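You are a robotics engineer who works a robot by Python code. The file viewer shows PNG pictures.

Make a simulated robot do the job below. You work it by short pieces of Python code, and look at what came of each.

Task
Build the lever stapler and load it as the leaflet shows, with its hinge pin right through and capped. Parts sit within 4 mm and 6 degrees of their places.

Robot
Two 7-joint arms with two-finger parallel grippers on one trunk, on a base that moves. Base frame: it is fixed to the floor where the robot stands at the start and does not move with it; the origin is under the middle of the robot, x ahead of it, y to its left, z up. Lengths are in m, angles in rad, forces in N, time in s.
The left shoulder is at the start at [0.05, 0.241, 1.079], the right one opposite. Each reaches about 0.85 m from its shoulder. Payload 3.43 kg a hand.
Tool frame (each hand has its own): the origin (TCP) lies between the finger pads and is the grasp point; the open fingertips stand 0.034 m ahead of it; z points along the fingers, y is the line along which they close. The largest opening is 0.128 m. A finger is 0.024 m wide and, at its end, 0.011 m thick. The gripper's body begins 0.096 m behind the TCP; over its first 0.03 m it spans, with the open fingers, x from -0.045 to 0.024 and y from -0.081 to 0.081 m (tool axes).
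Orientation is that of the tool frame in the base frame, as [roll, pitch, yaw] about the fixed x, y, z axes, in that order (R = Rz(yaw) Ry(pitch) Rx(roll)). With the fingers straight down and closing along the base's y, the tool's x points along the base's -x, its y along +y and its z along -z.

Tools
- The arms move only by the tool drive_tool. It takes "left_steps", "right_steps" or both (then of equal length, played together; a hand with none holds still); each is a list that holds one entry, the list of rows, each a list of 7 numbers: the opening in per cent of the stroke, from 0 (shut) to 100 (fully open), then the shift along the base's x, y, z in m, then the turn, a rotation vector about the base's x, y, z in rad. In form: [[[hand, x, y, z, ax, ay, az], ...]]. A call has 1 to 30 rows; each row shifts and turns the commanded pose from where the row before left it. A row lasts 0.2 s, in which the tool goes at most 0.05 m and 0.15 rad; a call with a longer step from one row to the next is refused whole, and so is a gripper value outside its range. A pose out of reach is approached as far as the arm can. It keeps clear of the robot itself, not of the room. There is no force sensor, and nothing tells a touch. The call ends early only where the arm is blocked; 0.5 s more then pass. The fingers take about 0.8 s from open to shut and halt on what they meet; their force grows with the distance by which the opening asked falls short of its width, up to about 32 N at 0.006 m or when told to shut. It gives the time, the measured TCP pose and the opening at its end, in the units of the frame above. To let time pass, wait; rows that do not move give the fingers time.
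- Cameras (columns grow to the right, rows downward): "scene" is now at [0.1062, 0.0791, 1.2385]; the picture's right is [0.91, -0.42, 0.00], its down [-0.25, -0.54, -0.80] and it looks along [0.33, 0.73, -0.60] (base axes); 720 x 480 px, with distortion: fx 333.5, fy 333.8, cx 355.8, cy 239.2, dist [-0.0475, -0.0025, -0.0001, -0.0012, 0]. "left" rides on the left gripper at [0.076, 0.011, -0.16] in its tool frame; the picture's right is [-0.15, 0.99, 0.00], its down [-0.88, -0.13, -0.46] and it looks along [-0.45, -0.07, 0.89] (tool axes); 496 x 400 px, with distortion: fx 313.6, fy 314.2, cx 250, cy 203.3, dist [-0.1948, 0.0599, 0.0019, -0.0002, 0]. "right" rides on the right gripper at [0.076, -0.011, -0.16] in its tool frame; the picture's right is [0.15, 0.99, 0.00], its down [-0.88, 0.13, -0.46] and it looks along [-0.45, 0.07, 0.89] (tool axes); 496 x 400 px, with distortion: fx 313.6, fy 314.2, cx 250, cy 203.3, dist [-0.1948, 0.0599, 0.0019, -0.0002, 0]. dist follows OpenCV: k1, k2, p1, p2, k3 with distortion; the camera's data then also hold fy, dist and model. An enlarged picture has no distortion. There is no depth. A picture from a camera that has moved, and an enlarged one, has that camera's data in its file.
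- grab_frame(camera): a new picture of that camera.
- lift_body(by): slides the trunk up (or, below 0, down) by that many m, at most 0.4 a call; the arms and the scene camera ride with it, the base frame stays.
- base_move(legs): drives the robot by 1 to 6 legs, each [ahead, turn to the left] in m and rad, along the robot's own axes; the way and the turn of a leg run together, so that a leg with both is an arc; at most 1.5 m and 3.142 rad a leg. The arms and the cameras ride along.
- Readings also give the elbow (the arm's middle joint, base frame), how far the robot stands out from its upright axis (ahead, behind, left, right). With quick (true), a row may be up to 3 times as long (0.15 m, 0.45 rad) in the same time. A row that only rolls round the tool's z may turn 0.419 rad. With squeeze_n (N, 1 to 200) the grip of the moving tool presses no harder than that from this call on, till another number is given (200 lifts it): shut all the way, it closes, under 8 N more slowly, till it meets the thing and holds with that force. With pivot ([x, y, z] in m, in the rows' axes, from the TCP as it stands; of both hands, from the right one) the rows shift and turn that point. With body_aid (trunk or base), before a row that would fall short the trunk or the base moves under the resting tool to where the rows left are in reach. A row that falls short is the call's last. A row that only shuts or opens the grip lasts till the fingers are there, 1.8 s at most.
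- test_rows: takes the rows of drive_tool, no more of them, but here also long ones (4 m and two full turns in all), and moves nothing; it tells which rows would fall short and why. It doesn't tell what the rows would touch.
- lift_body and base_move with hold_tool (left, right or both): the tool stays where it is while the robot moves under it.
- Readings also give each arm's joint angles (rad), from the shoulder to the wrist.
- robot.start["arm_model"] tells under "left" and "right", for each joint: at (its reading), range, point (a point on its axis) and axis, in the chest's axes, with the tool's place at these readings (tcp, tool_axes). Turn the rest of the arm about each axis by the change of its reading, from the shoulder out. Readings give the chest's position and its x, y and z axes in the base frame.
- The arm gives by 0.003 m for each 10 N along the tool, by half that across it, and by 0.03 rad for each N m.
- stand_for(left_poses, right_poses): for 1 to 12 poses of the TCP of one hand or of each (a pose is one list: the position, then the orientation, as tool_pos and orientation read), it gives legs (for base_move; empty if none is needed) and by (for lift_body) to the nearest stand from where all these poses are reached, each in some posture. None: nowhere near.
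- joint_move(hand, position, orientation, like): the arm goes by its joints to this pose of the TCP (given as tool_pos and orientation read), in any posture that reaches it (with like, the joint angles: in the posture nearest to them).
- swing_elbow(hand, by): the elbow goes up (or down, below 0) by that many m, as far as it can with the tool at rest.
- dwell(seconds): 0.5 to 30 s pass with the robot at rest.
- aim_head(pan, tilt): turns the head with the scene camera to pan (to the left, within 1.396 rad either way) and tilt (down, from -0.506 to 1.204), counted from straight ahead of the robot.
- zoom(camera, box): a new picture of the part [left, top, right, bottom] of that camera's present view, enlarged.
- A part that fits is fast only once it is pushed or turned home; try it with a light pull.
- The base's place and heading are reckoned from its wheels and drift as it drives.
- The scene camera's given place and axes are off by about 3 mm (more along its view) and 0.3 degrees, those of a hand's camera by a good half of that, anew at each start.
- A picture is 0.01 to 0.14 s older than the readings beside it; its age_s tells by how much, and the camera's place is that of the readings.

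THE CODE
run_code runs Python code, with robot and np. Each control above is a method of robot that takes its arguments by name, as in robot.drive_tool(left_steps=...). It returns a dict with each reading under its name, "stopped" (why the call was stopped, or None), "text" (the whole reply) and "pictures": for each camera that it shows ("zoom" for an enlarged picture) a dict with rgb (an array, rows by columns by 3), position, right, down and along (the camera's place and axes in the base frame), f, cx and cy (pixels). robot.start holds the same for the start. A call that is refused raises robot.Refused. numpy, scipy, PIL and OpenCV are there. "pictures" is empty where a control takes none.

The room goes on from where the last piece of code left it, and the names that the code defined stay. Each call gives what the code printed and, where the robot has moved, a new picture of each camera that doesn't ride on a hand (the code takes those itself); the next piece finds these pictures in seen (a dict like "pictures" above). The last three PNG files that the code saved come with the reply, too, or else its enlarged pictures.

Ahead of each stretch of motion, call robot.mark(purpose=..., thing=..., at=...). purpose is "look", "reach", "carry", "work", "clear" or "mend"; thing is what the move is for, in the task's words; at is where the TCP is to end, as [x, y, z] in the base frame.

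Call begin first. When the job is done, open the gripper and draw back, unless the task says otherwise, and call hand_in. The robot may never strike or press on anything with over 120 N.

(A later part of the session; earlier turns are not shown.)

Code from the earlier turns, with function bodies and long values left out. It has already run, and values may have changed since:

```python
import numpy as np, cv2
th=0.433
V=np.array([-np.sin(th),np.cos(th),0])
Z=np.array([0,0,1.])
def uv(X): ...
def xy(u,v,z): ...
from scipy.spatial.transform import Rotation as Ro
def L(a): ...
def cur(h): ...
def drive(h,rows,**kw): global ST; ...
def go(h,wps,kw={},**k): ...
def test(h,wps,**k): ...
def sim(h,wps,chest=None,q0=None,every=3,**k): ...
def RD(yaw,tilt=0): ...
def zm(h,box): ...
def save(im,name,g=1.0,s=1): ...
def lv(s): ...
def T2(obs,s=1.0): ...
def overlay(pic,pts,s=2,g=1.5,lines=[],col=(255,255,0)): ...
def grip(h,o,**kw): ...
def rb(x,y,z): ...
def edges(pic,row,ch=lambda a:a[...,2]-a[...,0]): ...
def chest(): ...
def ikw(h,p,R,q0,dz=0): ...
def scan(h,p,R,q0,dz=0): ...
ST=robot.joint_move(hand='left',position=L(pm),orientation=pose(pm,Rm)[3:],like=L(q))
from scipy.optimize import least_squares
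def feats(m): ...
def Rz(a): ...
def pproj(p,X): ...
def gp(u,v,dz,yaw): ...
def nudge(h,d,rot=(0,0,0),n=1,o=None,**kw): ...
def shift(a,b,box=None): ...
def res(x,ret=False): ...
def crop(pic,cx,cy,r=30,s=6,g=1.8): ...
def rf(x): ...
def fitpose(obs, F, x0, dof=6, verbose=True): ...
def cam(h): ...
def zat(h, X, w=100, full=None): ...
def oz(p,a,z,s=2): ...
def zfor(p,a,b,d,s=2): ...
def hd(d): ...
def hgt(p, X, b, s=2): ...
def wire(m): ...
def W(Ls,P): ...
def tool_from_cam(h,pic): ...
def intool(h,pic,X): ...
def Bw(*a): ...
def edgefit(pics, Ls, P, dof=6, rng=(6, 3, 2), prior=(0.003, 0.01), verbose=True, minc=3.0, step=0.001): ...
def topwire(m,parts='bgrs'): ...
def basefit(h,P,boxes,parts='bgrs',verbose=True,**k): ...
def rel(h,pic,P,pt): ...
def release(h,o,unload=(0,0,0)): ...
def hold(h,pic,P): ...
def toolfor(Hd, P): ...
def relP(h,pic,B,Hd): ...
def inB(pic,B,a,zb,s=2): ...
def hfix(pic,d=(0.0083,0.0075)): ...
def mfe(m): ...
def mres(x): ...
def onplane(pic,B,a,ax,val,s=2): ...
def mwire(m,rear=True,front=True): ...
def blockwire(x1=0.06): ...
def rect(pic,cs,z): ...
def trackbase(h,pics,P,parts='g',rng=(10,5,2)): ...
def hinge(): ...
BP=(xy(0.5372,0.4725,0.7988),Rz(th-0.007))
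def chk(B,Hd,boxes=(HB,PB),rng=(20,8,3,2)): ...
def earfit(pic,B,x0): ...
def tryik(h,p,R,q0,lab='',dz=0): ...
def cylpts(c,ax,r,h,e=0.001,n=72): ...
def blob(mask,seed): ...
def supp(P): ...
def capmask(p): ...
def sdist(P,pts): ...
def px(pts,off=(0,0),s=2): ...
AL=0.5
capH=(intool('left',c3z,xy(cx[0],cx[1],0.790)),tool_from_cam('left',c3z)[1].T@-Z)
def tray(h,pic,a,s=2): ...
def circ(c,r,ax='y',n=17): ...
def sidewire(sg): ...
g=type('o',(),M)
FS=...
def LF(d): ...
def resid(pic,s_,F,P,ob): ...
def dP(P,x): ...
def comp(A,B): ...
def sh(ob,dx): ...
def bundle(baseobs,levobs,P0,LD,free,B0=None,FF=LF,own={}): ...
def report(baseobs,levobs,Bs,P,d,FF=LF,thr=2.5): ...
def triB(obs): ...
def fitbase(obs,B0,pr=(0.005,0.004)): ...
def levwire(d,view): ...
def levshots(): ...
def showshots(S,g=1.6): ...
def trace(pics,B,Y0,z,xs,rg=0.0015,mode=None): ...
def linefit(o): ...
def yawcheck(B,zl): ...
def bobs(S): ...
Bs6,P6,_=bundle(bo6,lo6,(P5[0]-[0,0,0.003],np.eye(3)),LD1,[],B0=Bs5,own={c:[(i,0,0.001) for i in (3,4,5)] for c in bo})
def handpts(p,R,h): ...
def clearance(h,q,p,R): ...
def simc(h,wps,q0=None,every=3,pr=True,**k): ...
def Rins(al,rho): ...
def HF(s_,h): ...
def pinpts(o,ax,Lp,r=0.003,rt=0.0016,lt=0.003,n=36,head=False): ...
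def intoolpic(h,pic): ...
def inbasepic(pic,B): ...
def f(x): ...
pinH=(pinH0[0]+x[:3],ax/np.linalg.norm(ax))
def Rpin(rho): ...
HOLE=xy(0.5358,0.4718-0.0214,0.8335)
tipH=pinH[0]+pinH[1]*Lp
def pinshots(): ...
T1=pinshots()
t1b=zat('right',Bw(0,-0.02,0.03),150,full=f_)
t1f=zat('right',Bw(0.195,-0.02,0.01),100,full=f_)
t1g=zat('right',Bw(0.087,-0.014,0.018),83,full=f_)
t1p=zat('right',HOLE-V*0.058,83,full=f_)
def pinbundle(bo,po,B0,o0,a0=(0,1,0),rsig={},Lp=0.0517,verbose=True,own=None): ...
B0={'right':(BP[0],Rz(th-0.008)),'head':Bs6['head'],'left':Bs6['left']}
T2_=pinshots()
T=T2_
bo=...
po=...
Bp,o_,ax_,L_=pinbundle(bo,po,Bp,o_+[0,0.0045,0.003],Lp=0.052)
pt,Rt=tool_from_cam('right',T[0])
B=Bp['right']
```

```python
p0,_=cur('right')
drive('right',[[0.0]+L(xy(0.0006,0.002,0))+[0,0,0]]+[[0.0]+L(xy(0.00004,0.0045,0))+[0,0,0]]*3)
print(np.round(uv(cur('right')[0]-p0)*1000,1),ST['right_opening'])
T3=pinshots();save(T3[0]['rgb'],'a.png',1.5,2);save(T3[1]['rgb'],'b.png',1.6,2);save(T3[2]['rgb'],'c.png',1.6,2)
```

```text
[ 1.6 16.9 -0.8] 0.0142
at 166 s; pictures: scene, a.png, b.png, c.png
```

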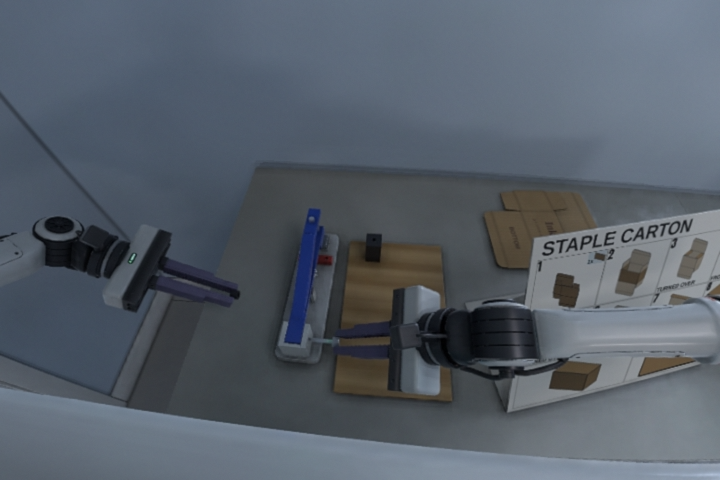

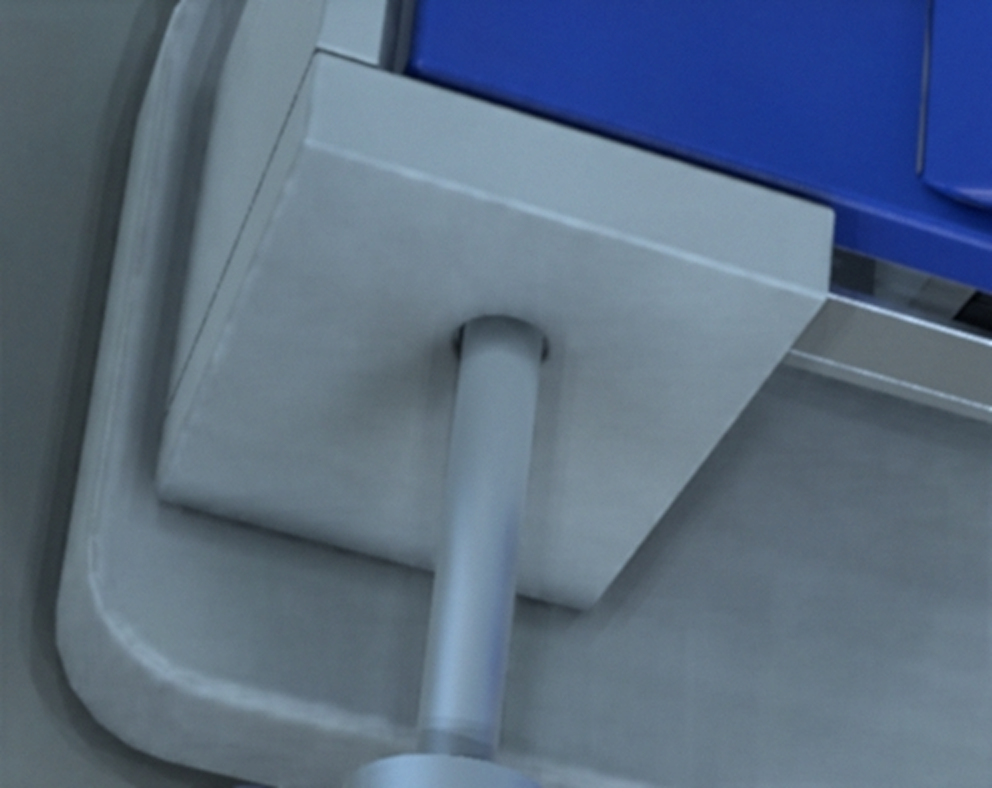

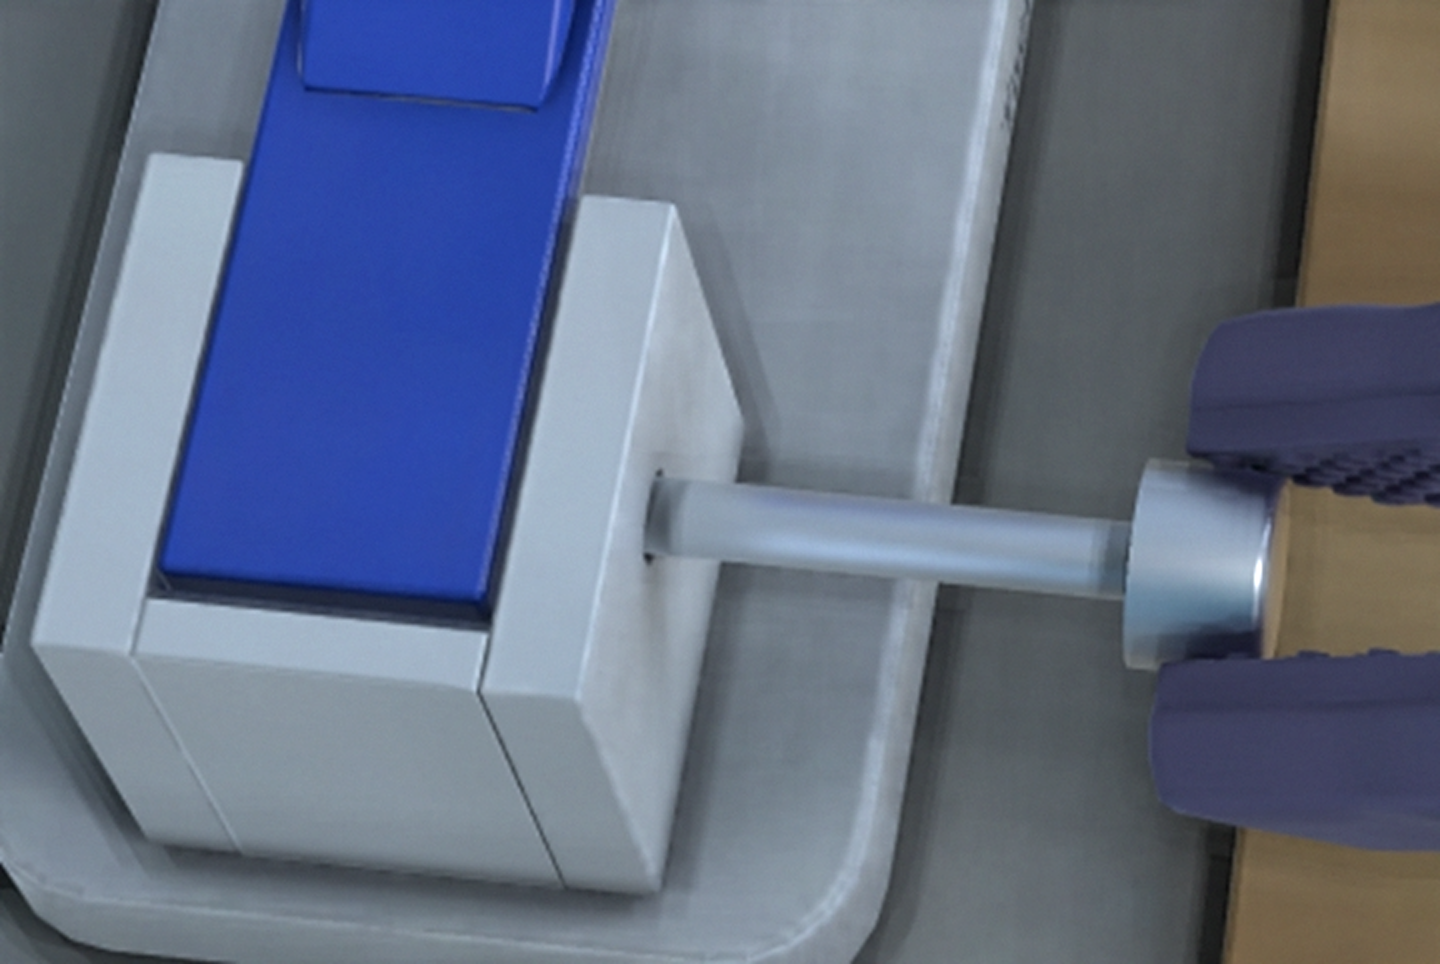

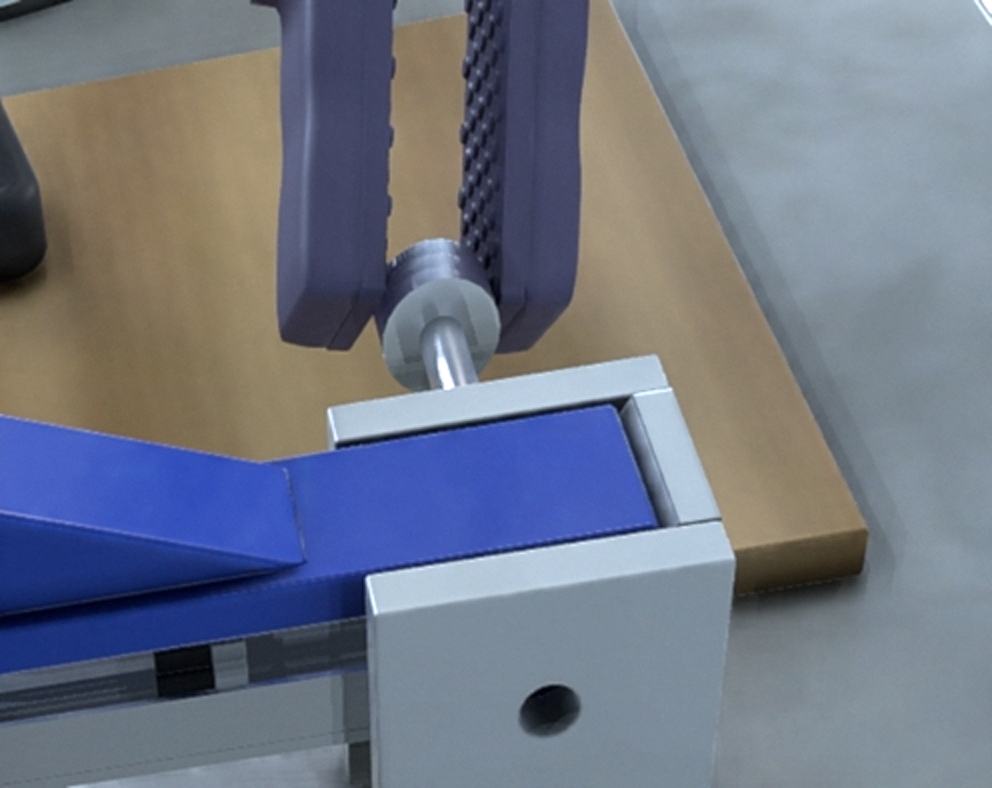

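```python
p0,_=cur('right')
drive('right',[[0.0]+L(xy(0.00006,0.0062,0))+[0,0,0]]*5)
print(np.round(uv(cur('right')[0]-p0)*1000,1),ST['right_opening'])
def pinshots2():
    f_=cam('right');return zat('right',HOLE+V*0.008,140,full=f_),zat('scene',HOLE+V*0.02,70),zat('left',HOLE+V*0.035,100),f_
T4=pinshots2();save(T4[0]['rgb'],'a.png',1.5,2);save(T4[1]['rgb'],'b.png',1.6,2);save(T4[2]['rgb'],'c.png',1.6,2)
```

```text
[ 1.  28.8  1.2] 0.0142
at 167 s; pictures: scene, a.png, b.png, c.png
```

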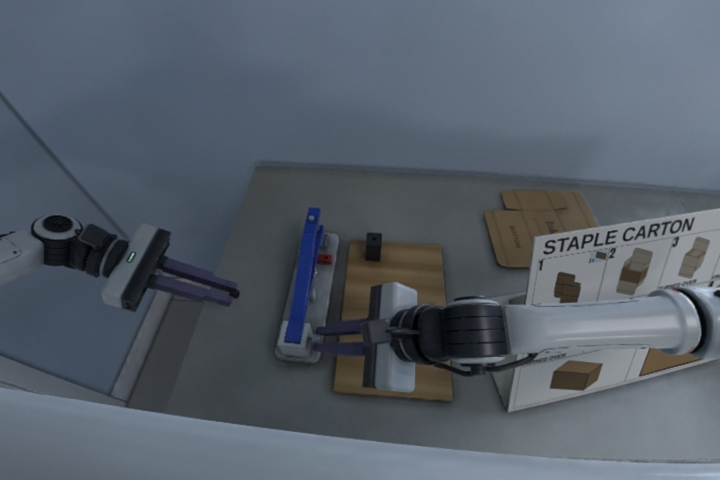

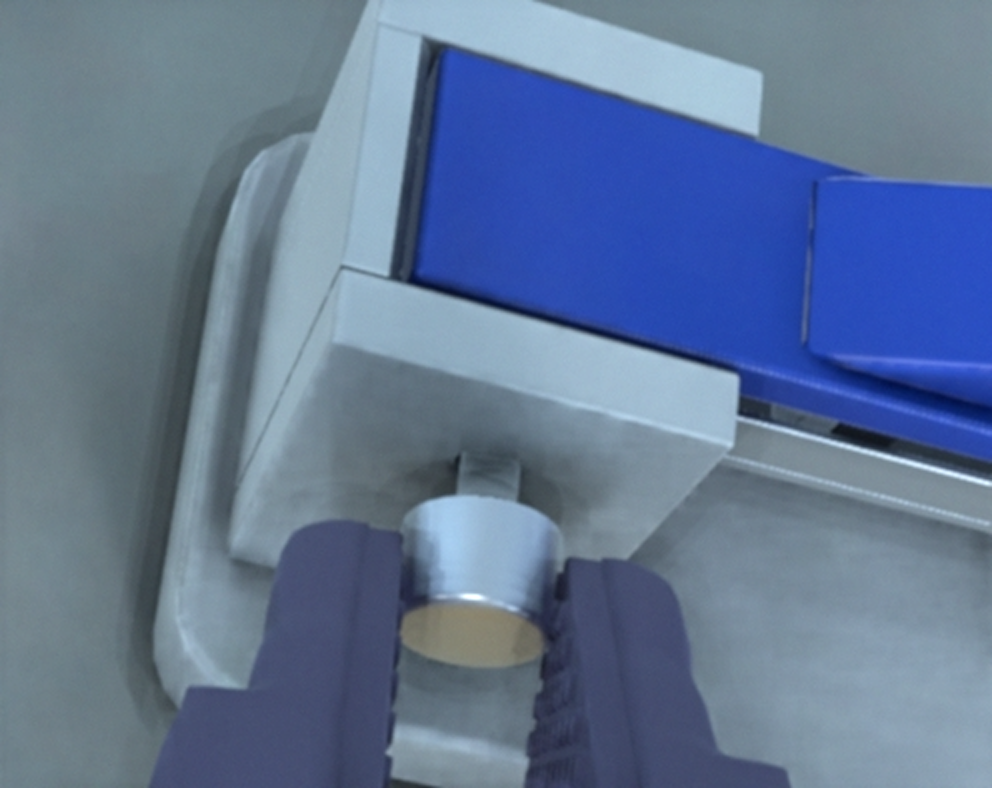

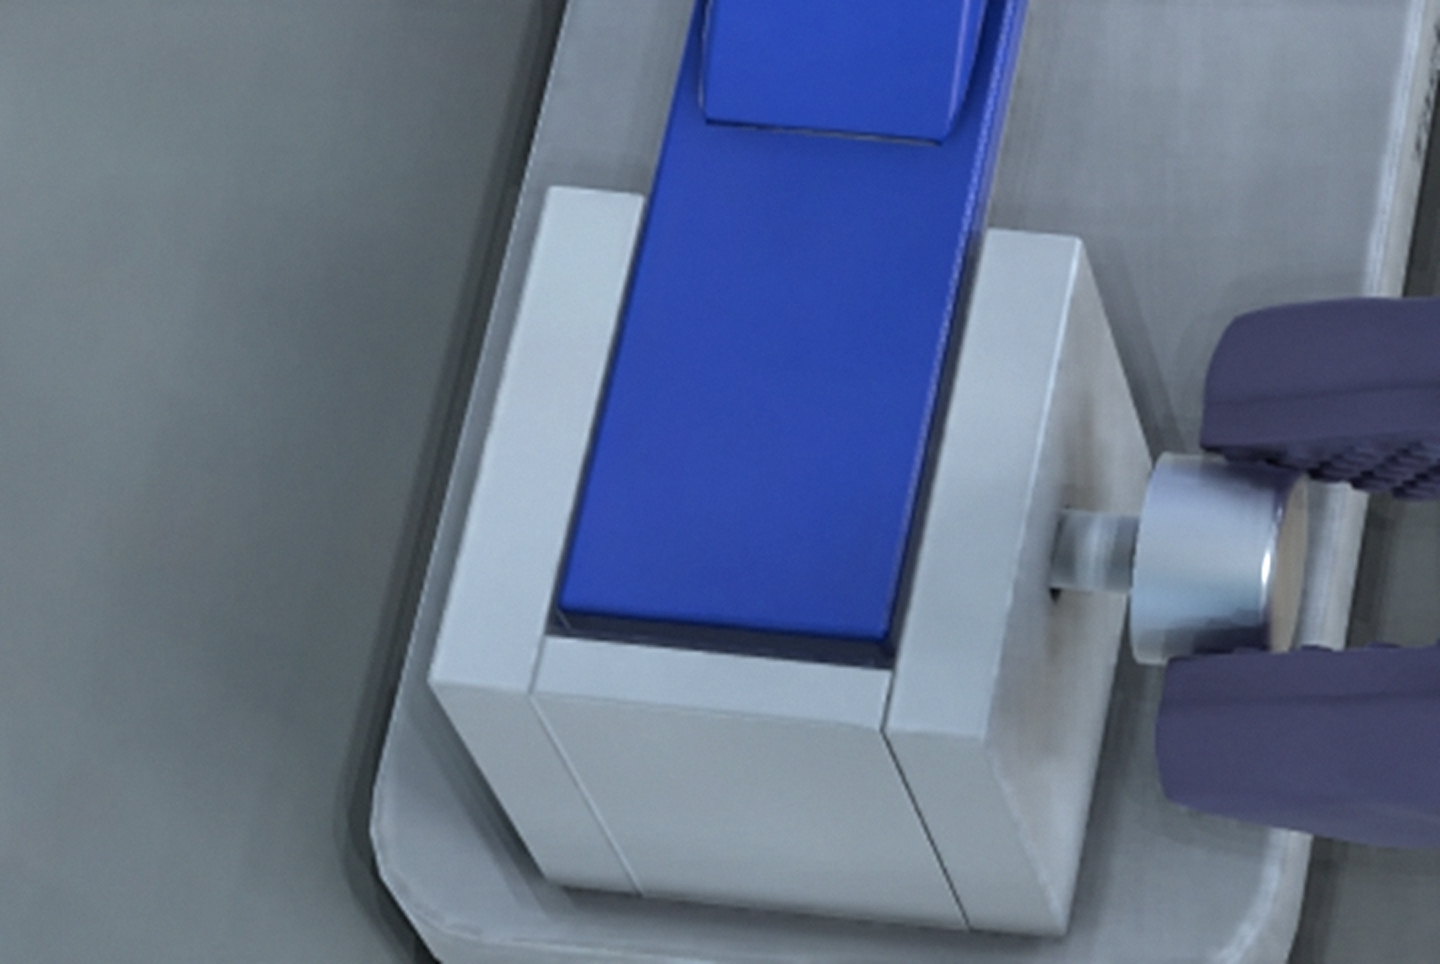

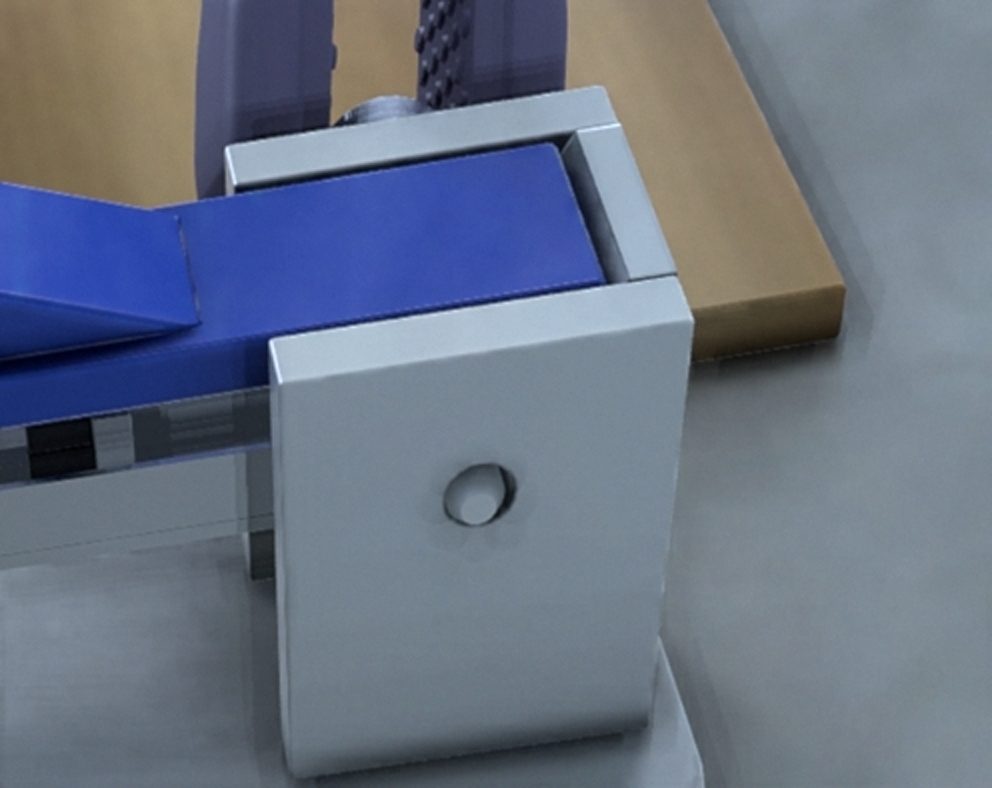

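```python
p0,_=cur('right')
drive('right',[[0.0]+L(xy(-0.0001,0.0025,0))+[0,0,0]]*3)
print(np.round(uv(cur('right')[0]-p0)*1000,1),ST['right_opening'])
T5=pinshots2();save(T5[0]['rgb'],'a.png',1.5,2);save(T5[1]['rgb'],'b.png',1.6,2);save(T5[2]['rgb'],'c.png',1.6,2)
```

```text
[-0.7  8.  -0.3] 0.0142
at 168 s; pictures: scene, a.png, b.png, c.png
```

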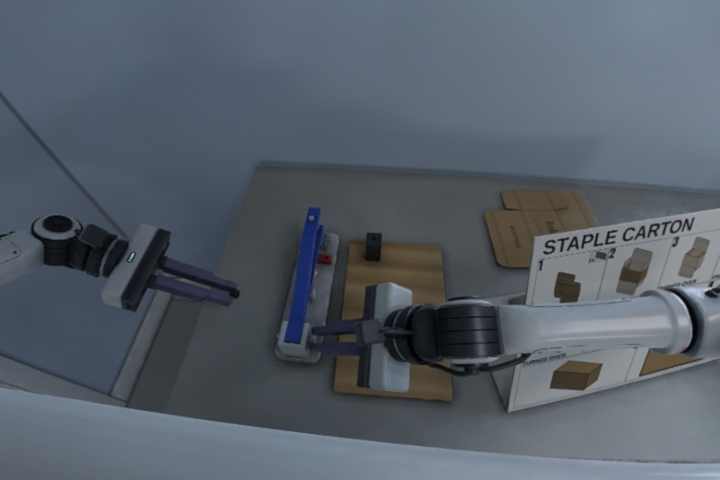

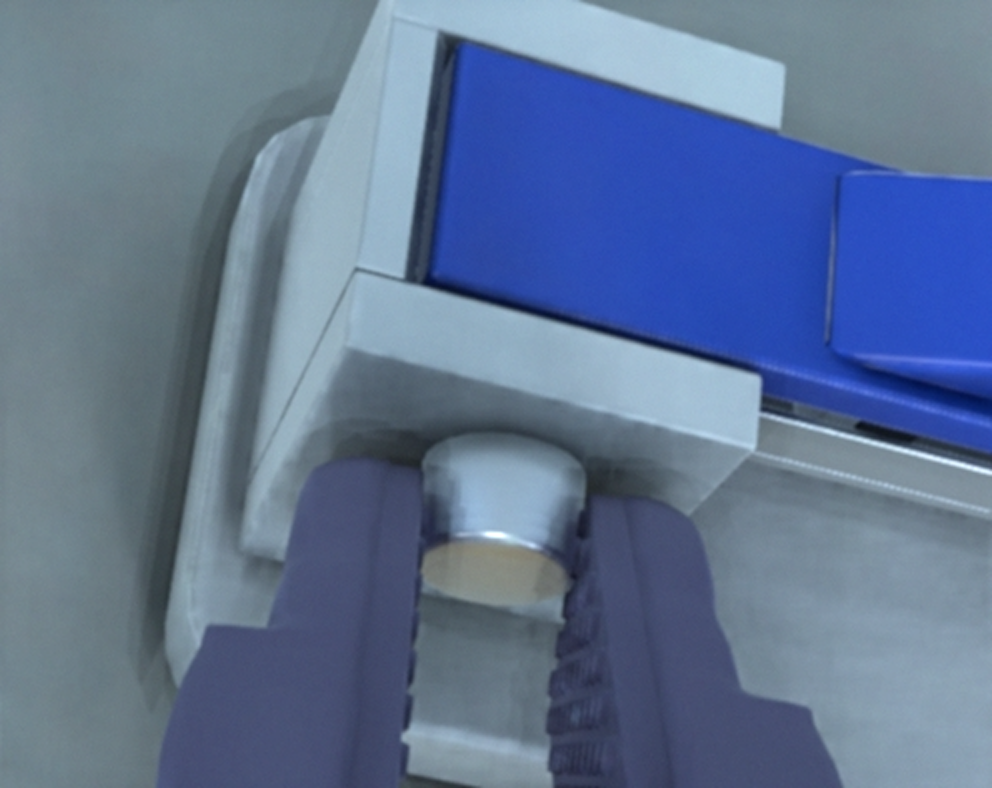

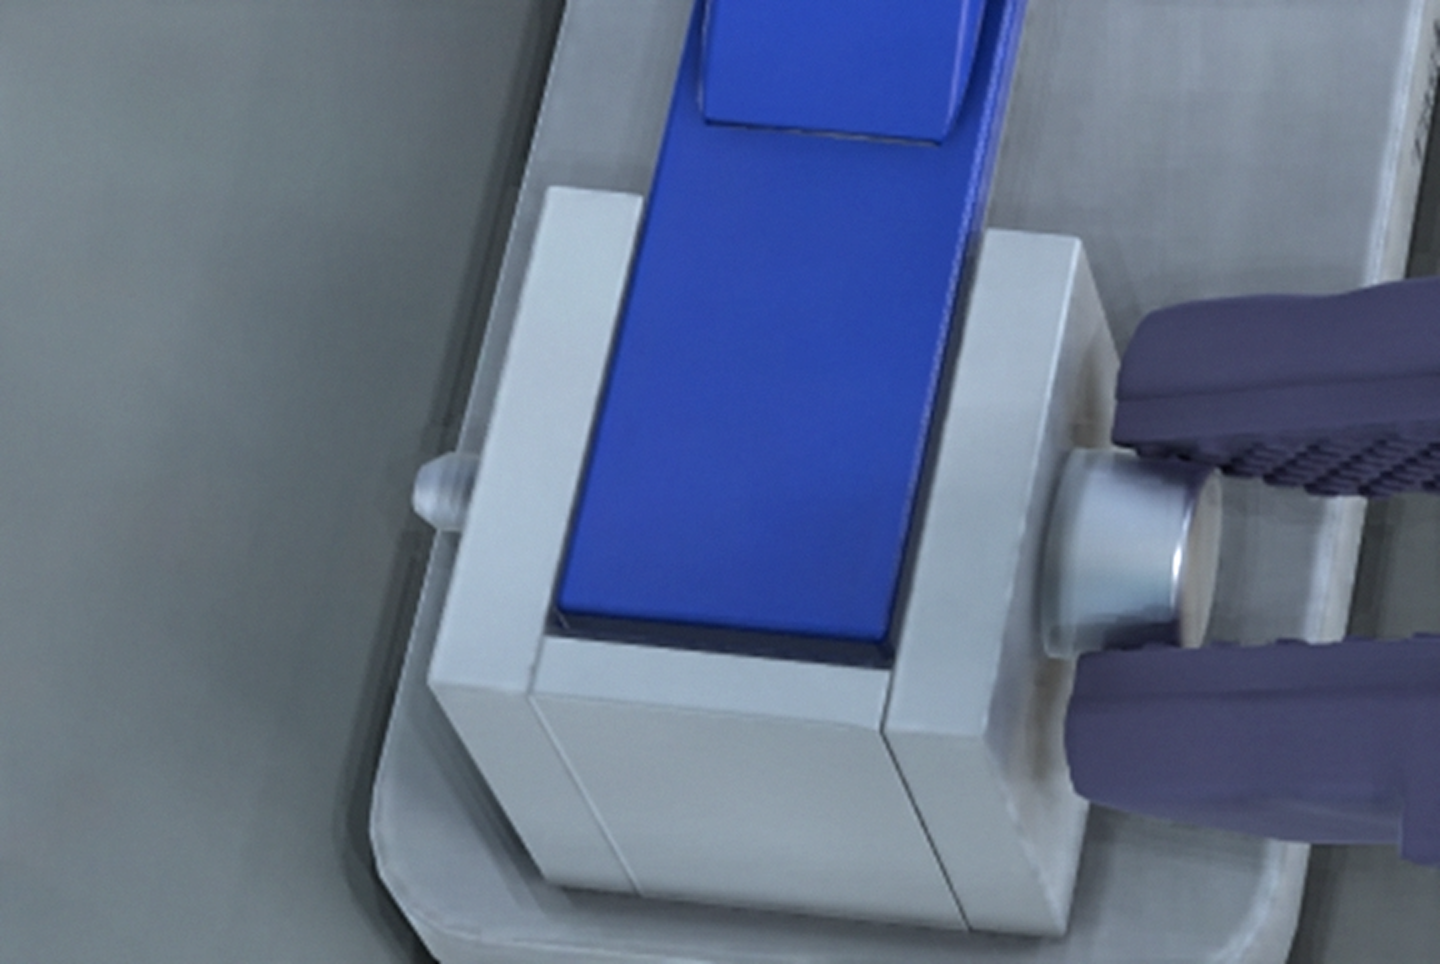

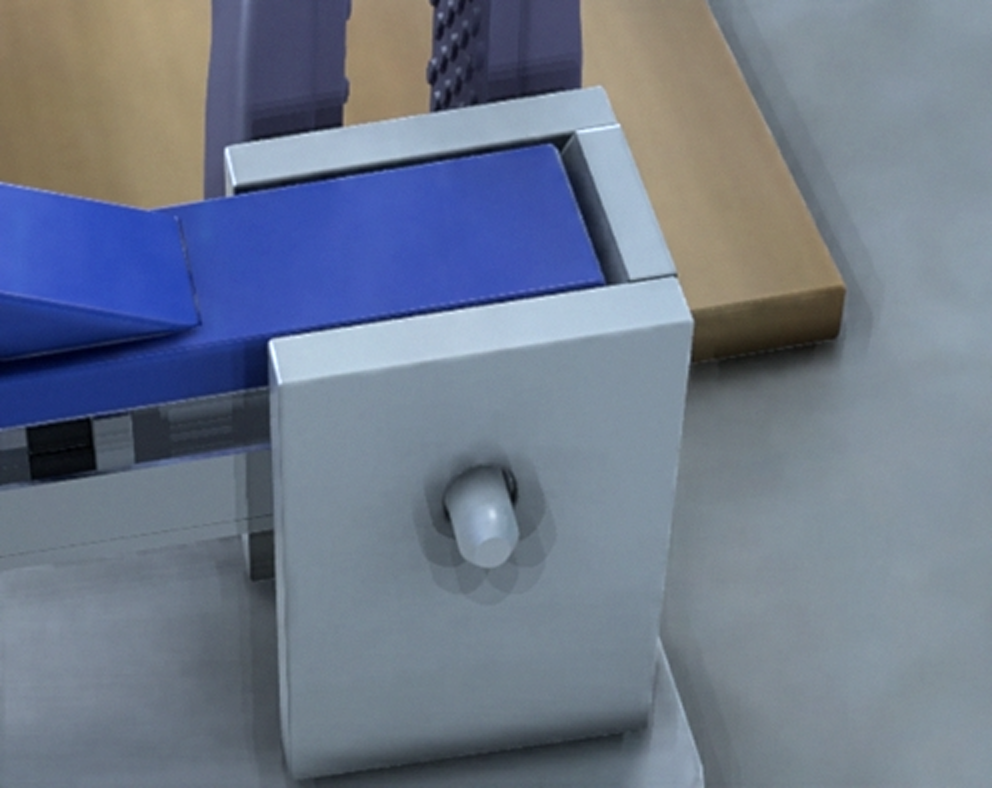

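```python
T=T5
bo={'right':[(T[0],2,dict(TRR=(347,347),TFR=(757,452),IFR=(762,375),IRR=(357,268),TFL=(786,63),IFL=(782,131),IRL=(391,17),BRR=(240,549)))],
    'head':[(T[1],2,dict(TRL=(428,682),TRR=(984,737),TFR=(1080,237),IFR=(988,229),TFL=(548,186),IFL=(644,195),IRL=(530,692),IRR=(884,731),BRR=(1065,936),BRL=(549,882)))],
    'left':[(T[2],2,dict(TFL=(277,385),TRL=(694,321),TFR=(224,147),IFL=(269,340),TRR=(604,86),IRR=(619,124),IRL=(678,275),BFL=(290,779),BRL=(650,727)))]}
po={'right':[(T[0],'h',px([(490,433),(422,463),(586,478),(500,603)]))],
    'head':[(T[1],'s',px([(412,492),(450,452),(445,530)])),(T[1],'h',px([(1043,590),(1085,448),(1060,658),(1222,520)]))],
    'left':[(T[2],'s',px([(490,569),(458,550),(519,535),(450,505),(512,490)]))]}
Bp5,o_,ax_,L_=pinbundle(bo,po,Bp,np.array([0,-0.022,0.034]),Lp=0.052)
```

```text
right base [0.5374 0.473  0.8001] [-0.      0.003  -0.0097]
head base [0.5354 0.4661 0.7902] [-0.01    0.008  -0.0113]
left base [0.5364 0.4728 0.7971] [ 0.0032  0.0046 -0.0087]
head [  0.12 -21.14  33.22] tip [ 0.1  30.63 33.48] ax [-0.0004  1.      0.005 ] L 51.77 r 3.11 sd [ 0.2   0.24  0.54  4.89 11.34  0.29  0.14] rms 0.71 max 2.9
at 168 s; pictures: none, as the robot has not moved
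```

```python
def alignR(R,a_tool,b):
    a=R@a_tool/np.linalg.norm(a_tool);c=np.cross(a,b);return Ro.from_rotvec(c/np.linalg.norm(c)*np.arcsin(np.linalg.norm(c))).as_matrix()@R
YB=Rz(th-0.009)@np.array([0,1.,0])
Rc_=alignR(RD(np.pi/2,-(np.pi/2-AL)),capH[1],-YB)
TIP=xy(0.5366,0.4725+0.0306,0.8325)
pc=TIP+YB*0.008-Rc_@capH[0];print(uv(pc),uv(cur('left')[0]))
wps=[(pc+YB*0.025+Z*0.002,Rc_),(pc,Rc_,0,0.02)]
sim('left',wps);test('left',wps+[(pc-YB*0.022,Rc_)])
robot.mark(purpose='carry',thing='cap',at=L(pc-YB*0.017))
go('left',wps,v=0.035)
def capshots():
    f_=cam('left');return zat('left',TIP-YB*0.002,150,full=f_),zat('scene',TIP-YB*0.012,70),zat('right',TIP-YB*0.01,120),zat('left',TIP+YB*0.004,83,full=f_)
C1=capshots();save(C1[0]['rgb'],'a.png',1.8,2);save(C1[1]['rgb'],'b.png',1.8,2);save(np.hstack([C1[2]['rgb'][:394],C1[3]['rgb'][:394]]),'c.png',1.8,1.5)
```

```text
[0.5375 0.5482 0.8417] [0.5955 0.6185 0.8596]
3 tcp [0.54 0.57 0.84] elb [0.32 0.88 1.13] wr [0.54 0.77 0.96] [ 0.43  1.31 -1.13  1.77  2.5  -0.88  1.19] e0.000
5 tcp [0.54 0.55 0.84] elb [0.32 0.88 1.13] wr [0.54 0.75 0.96] [ 0.43  1.29 -1.14  1.8   2.47 -0.84  1.23] e0.000
6 every row is in reach
left rows 5 err mm [-0.8  0.3  0.2] rot [-0.008  0.002  0.005] at [0.5366 0.5484 0.8419] open 0.0142 q [0.415, 1.283, -1.124, 1.796, 2.471, -0.838, 1.223] elb [0.3237 0.8767 1.1244]
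at 170 s; pictures: scene, a.png, b.png, c.png
```

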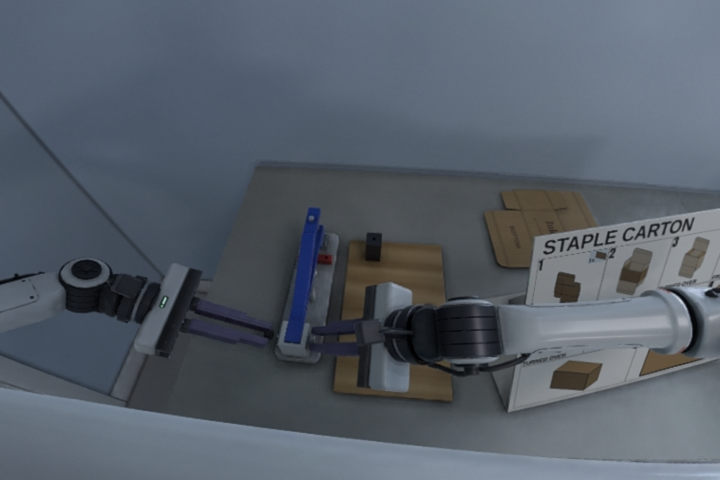

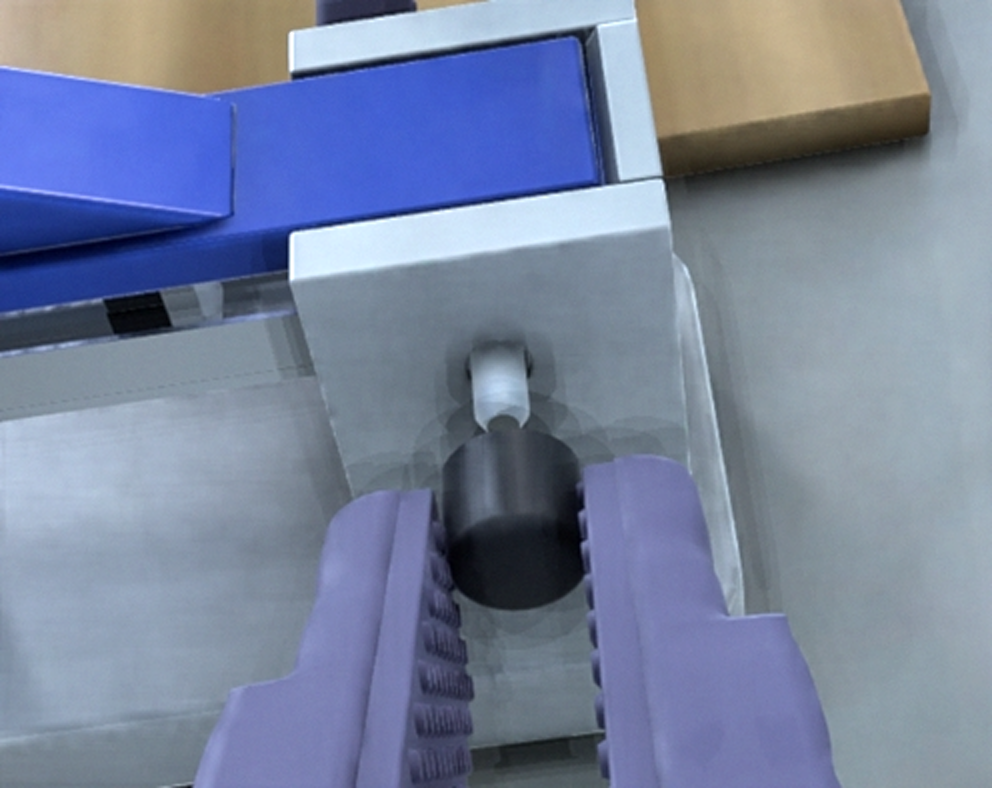

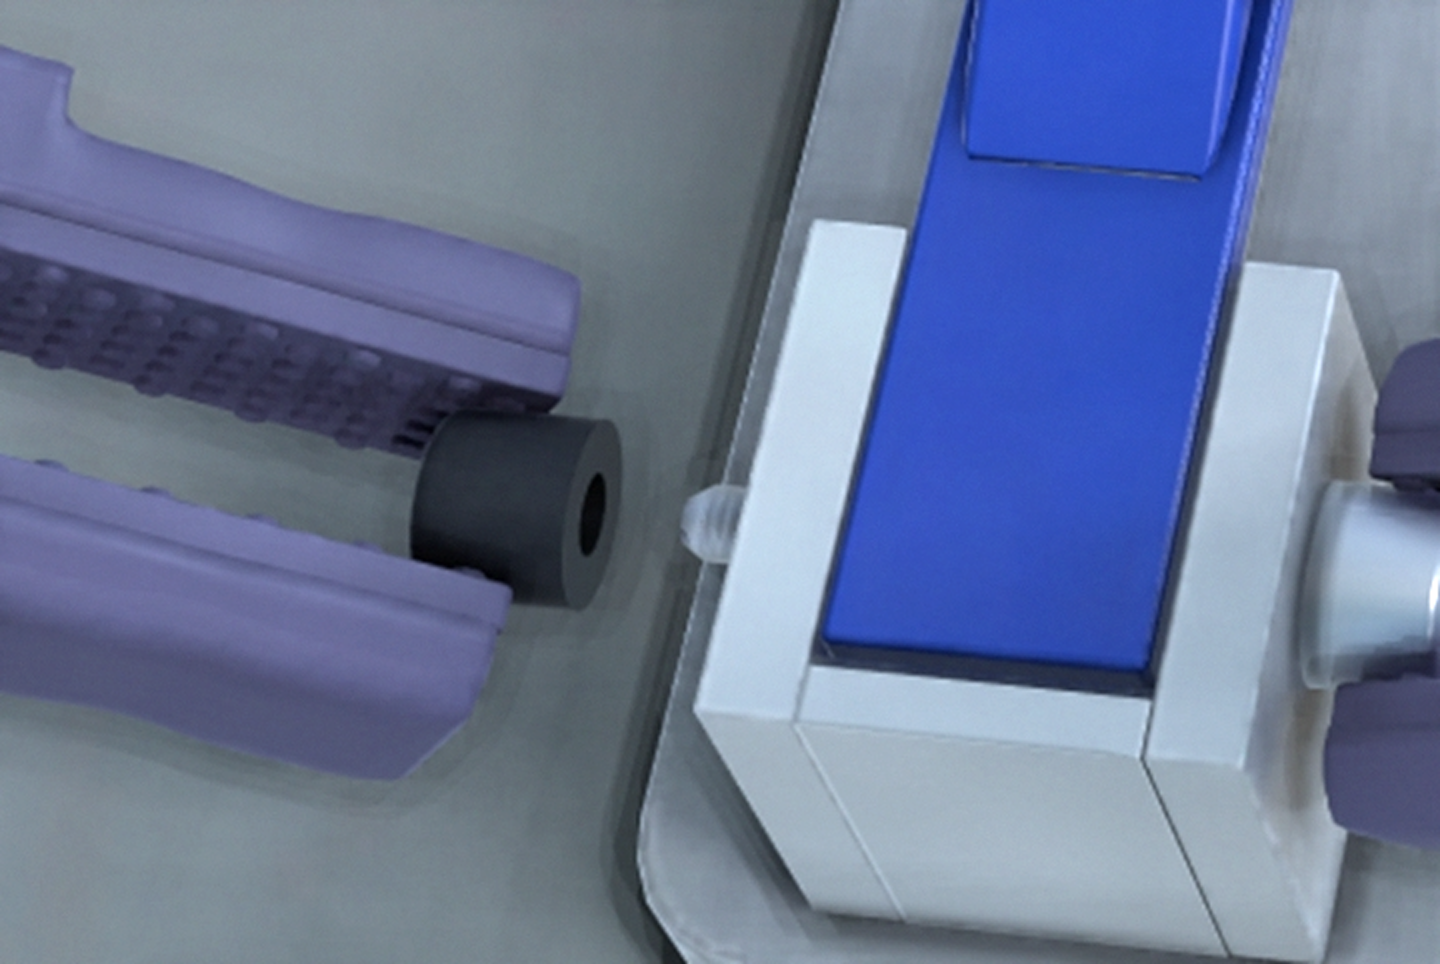

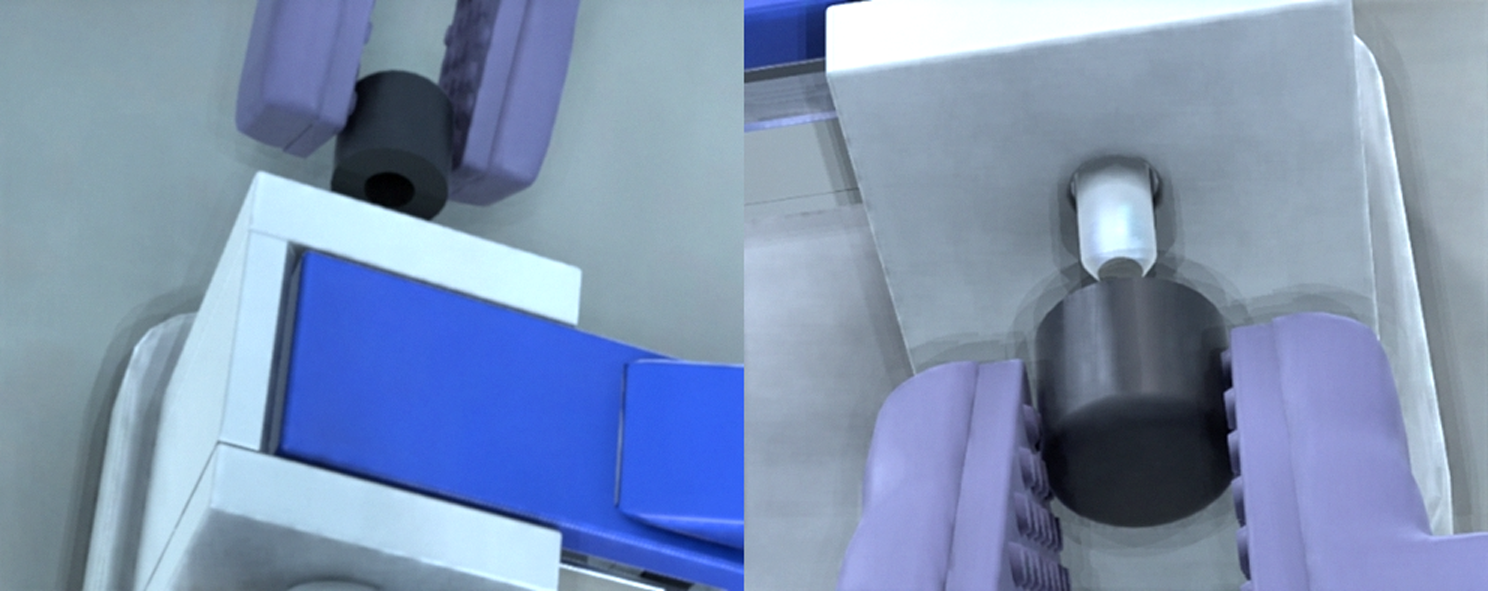

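```python
def capbundle(bo,co,B0,o0,tip0,rsig={}):
    cams=list(bo);nb=6*len(cams)
    def un(x):
        ax=np.array([x[nb+3],1,x[nb+4]]);return {c:dP(B0[c],x[6*i:6*i+6]) for i,c in enumerate(cams)},o0+x[nb:nb+3],ax/np.linalg.norm(ax),tip0+x[nb+5:nb+8],0.013+x[nb+8]
    def f(x):
        Bs,o,ax,tp,h=un(x);out=[];cp=cylpts(o,ax,0.0075,h,e=0.0012,n=48)[2:];cp=np.vstack([cp.reshape(-1,3),cylpts(o,ax,0.0075,h,e=1e-5,n=48)[2]]);pn=pinpts(tp-[0,0.009,0],[0,1,0],0.009,r=0.00295).reshape(-1,3)
        for i,c in enumerate(cams):
            B=Bs[c]
            for p,s_,ob in bo[c]: out+=resid(p,s_,FS,B,ob)
            for p,kind,pts in co.get(c,[]):
                if kind in 'cs': out+=list(sdist(pproj(p,(cp if kind=='c' else pn)@B[1].T+B[0]),pts))
                else: out+=list(1.5*(pproj(p,B[1]@(o if kind=='o' else tp)+B[0])[0]-pts[0]))
            out+=list(x[6*i:6*i+3]/0.004)+list(x[6*i+3:6*i+6]/rsig.get(c,0.001))
        return np.r_[out,x[nb:nb+3]/0.02,x[nb+3:nb+5]/0.02,x[nb+5:nb+8]/0.0005,x[nb+8]/0.0005]
    s=least_squares(f,np.zeros(nb+9),loss='soft_l1',f_scale=1.5,x_scale=0.001);Bs,o,ax,tp,h=un(s.x)
    sd=np.sqrt(np.diag(np.linalg.inv(s.jac.T@s.jac)))*1.2
    for c in cams: print(c,'base',uv(Bs[c][0]),np.round(Ro.from_matrix(Rz(-th)@Bs[c][1]).as_rotvec(),4))
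    print('cap face',np.round(o*1000,2),'ax',np.round(ax,4),'pin tip',np.round(tp*1000,2),'h',round(h*1000,2),'sd',np.round(sd[nb:]*1000,2),'rms',round(np.sqrt(np.mean(s.fun**2)),2),'max',round(np.abs(s.fun).max(),1))
    return Bs,o,ax,tp
C=C1
bo={'left':[(C[0],2,dict(TFL=(290,281),TRL=(671,225),IFL=(290,234),IRL=(664,178),TFR=(289,32),IFR=(290,76),IRR=(635,18),HLo=(499,364)))],
    'head':[(C[1],2,dict(TRL=(694,710),TRR=(1243,768),TFR=(1338,270),IFR=(1246,262),TFL=(814,220),IFL=(908,229),IRL=(795,720),IRR=(1144,758),BRL=(813,908)))],
    'right':[(C[2],1.5,dict(TRL=(257,171),TFL=(582,268),IFL=(579,326),IRL=(250,229),IRR=(219,441),TRR=(212,507),IFR=(561,532)))]}
co={'left':[(C[3],'c',px([(1130,277),(1036,335),(1140,527),(1055,497),(1220,497),(1215,302),(1060,298)],(-744,0),1.5)),(C[3],'t',px([(1121,272)],(-744,0),1.5)),(C[3],'s',px([(1078,210),(1154,205),(1081,252),(1157,245)],(-744,0),1.5))],
    'head':[(C[1],'o',px([(592.5,513)])),(C[1],'c',px([(622,470),(608,419),(470,410),(412,530),(575,611),(520,604)])),(C[1],'s',px([(681,522),(720,485),(712,561)]))],
    'right':[(C[2],'o',px([(389,189)],s=1.5)),(C[2],'c',px([(400,69),(331,180),(449,190),(454,115)],s=1.5))]}
Bc,oc,axc,tp=capbundle(bo,co,Bp5,np.array([0,0.0386,0.0335]),np.array([0.0001,0.0306,0.0336]),rsig={'left':0.004})
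pt,Rt=tool_from_cam('left',C[0]);B=Bc['left'];print('by hand',np.round(B[1].T@(pt+Rt@capH[0]-B[0])*1000,2),B[1].T@Rt@capH[1])
```

```text
left base [0.5357 0.474  0.7991] [ 0.0045  0.0053 -0.0078]
head base [0.5351 0.466  0.7907] [-0.0097  0.0078 -0.0118]
right base [0.5374 0.4728 0.7999] [-0.0003  0.0031 -0.0094]
cap face [-0.29 37.95 33.27] ax [-0.0085  0.9999 -0.012 ] pin tip [ 0.02 30.41 33.39] h 12.54 sd [ 0.11  0.12  0.19 12.08 18.56  0.1   0.19  0.23  0.15] rms 0.6 max 1.7
by hand [-0.39 38.   33.49] [ 0.0032923  -0.9999371   0.00905955]
at 170 s; pictures: none, as the robot has not moved
```

```python
robot.mark(purpose='work',thing='cap',at=L(cur('left')[0]-YB*0.0166))
p0,_=cur('left');pr0,_=cur('right')
drive('left',[[0.0]+L(xy(0.0002,-0.004,0.0001))+[0,0,0]]+[[0.0]+L(xy(-0.00003,-0.004,0))+[0,0,0]]*2)
print(np.round(uv(cur('left')[0]-p0)*1000,1),np.round(uv(cur('right')[0]-pr0)*1000,1),ST['left_opening'])
def capshots2():
    f_=cam('left');return zat('left',TIP-YB*0.006,130,full=f_),zat('scene',TIP-YB*0.03,70),zat('right',TIP-YB*0.035,150)
C2=capshots2();save(C2[0]['rgb'],'a.png',1.8,2);save(C2[1]['rgb'],'b.png',1.8,2);save(C2[2]['rgb'],'c.png',1.6,1.5)
```

```text
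[  0.4 -11.4  -0.1] [-0.1  0.   0. ] 0.0142
at 171 s; pictures: scene, a.png, b.png, c.png
```

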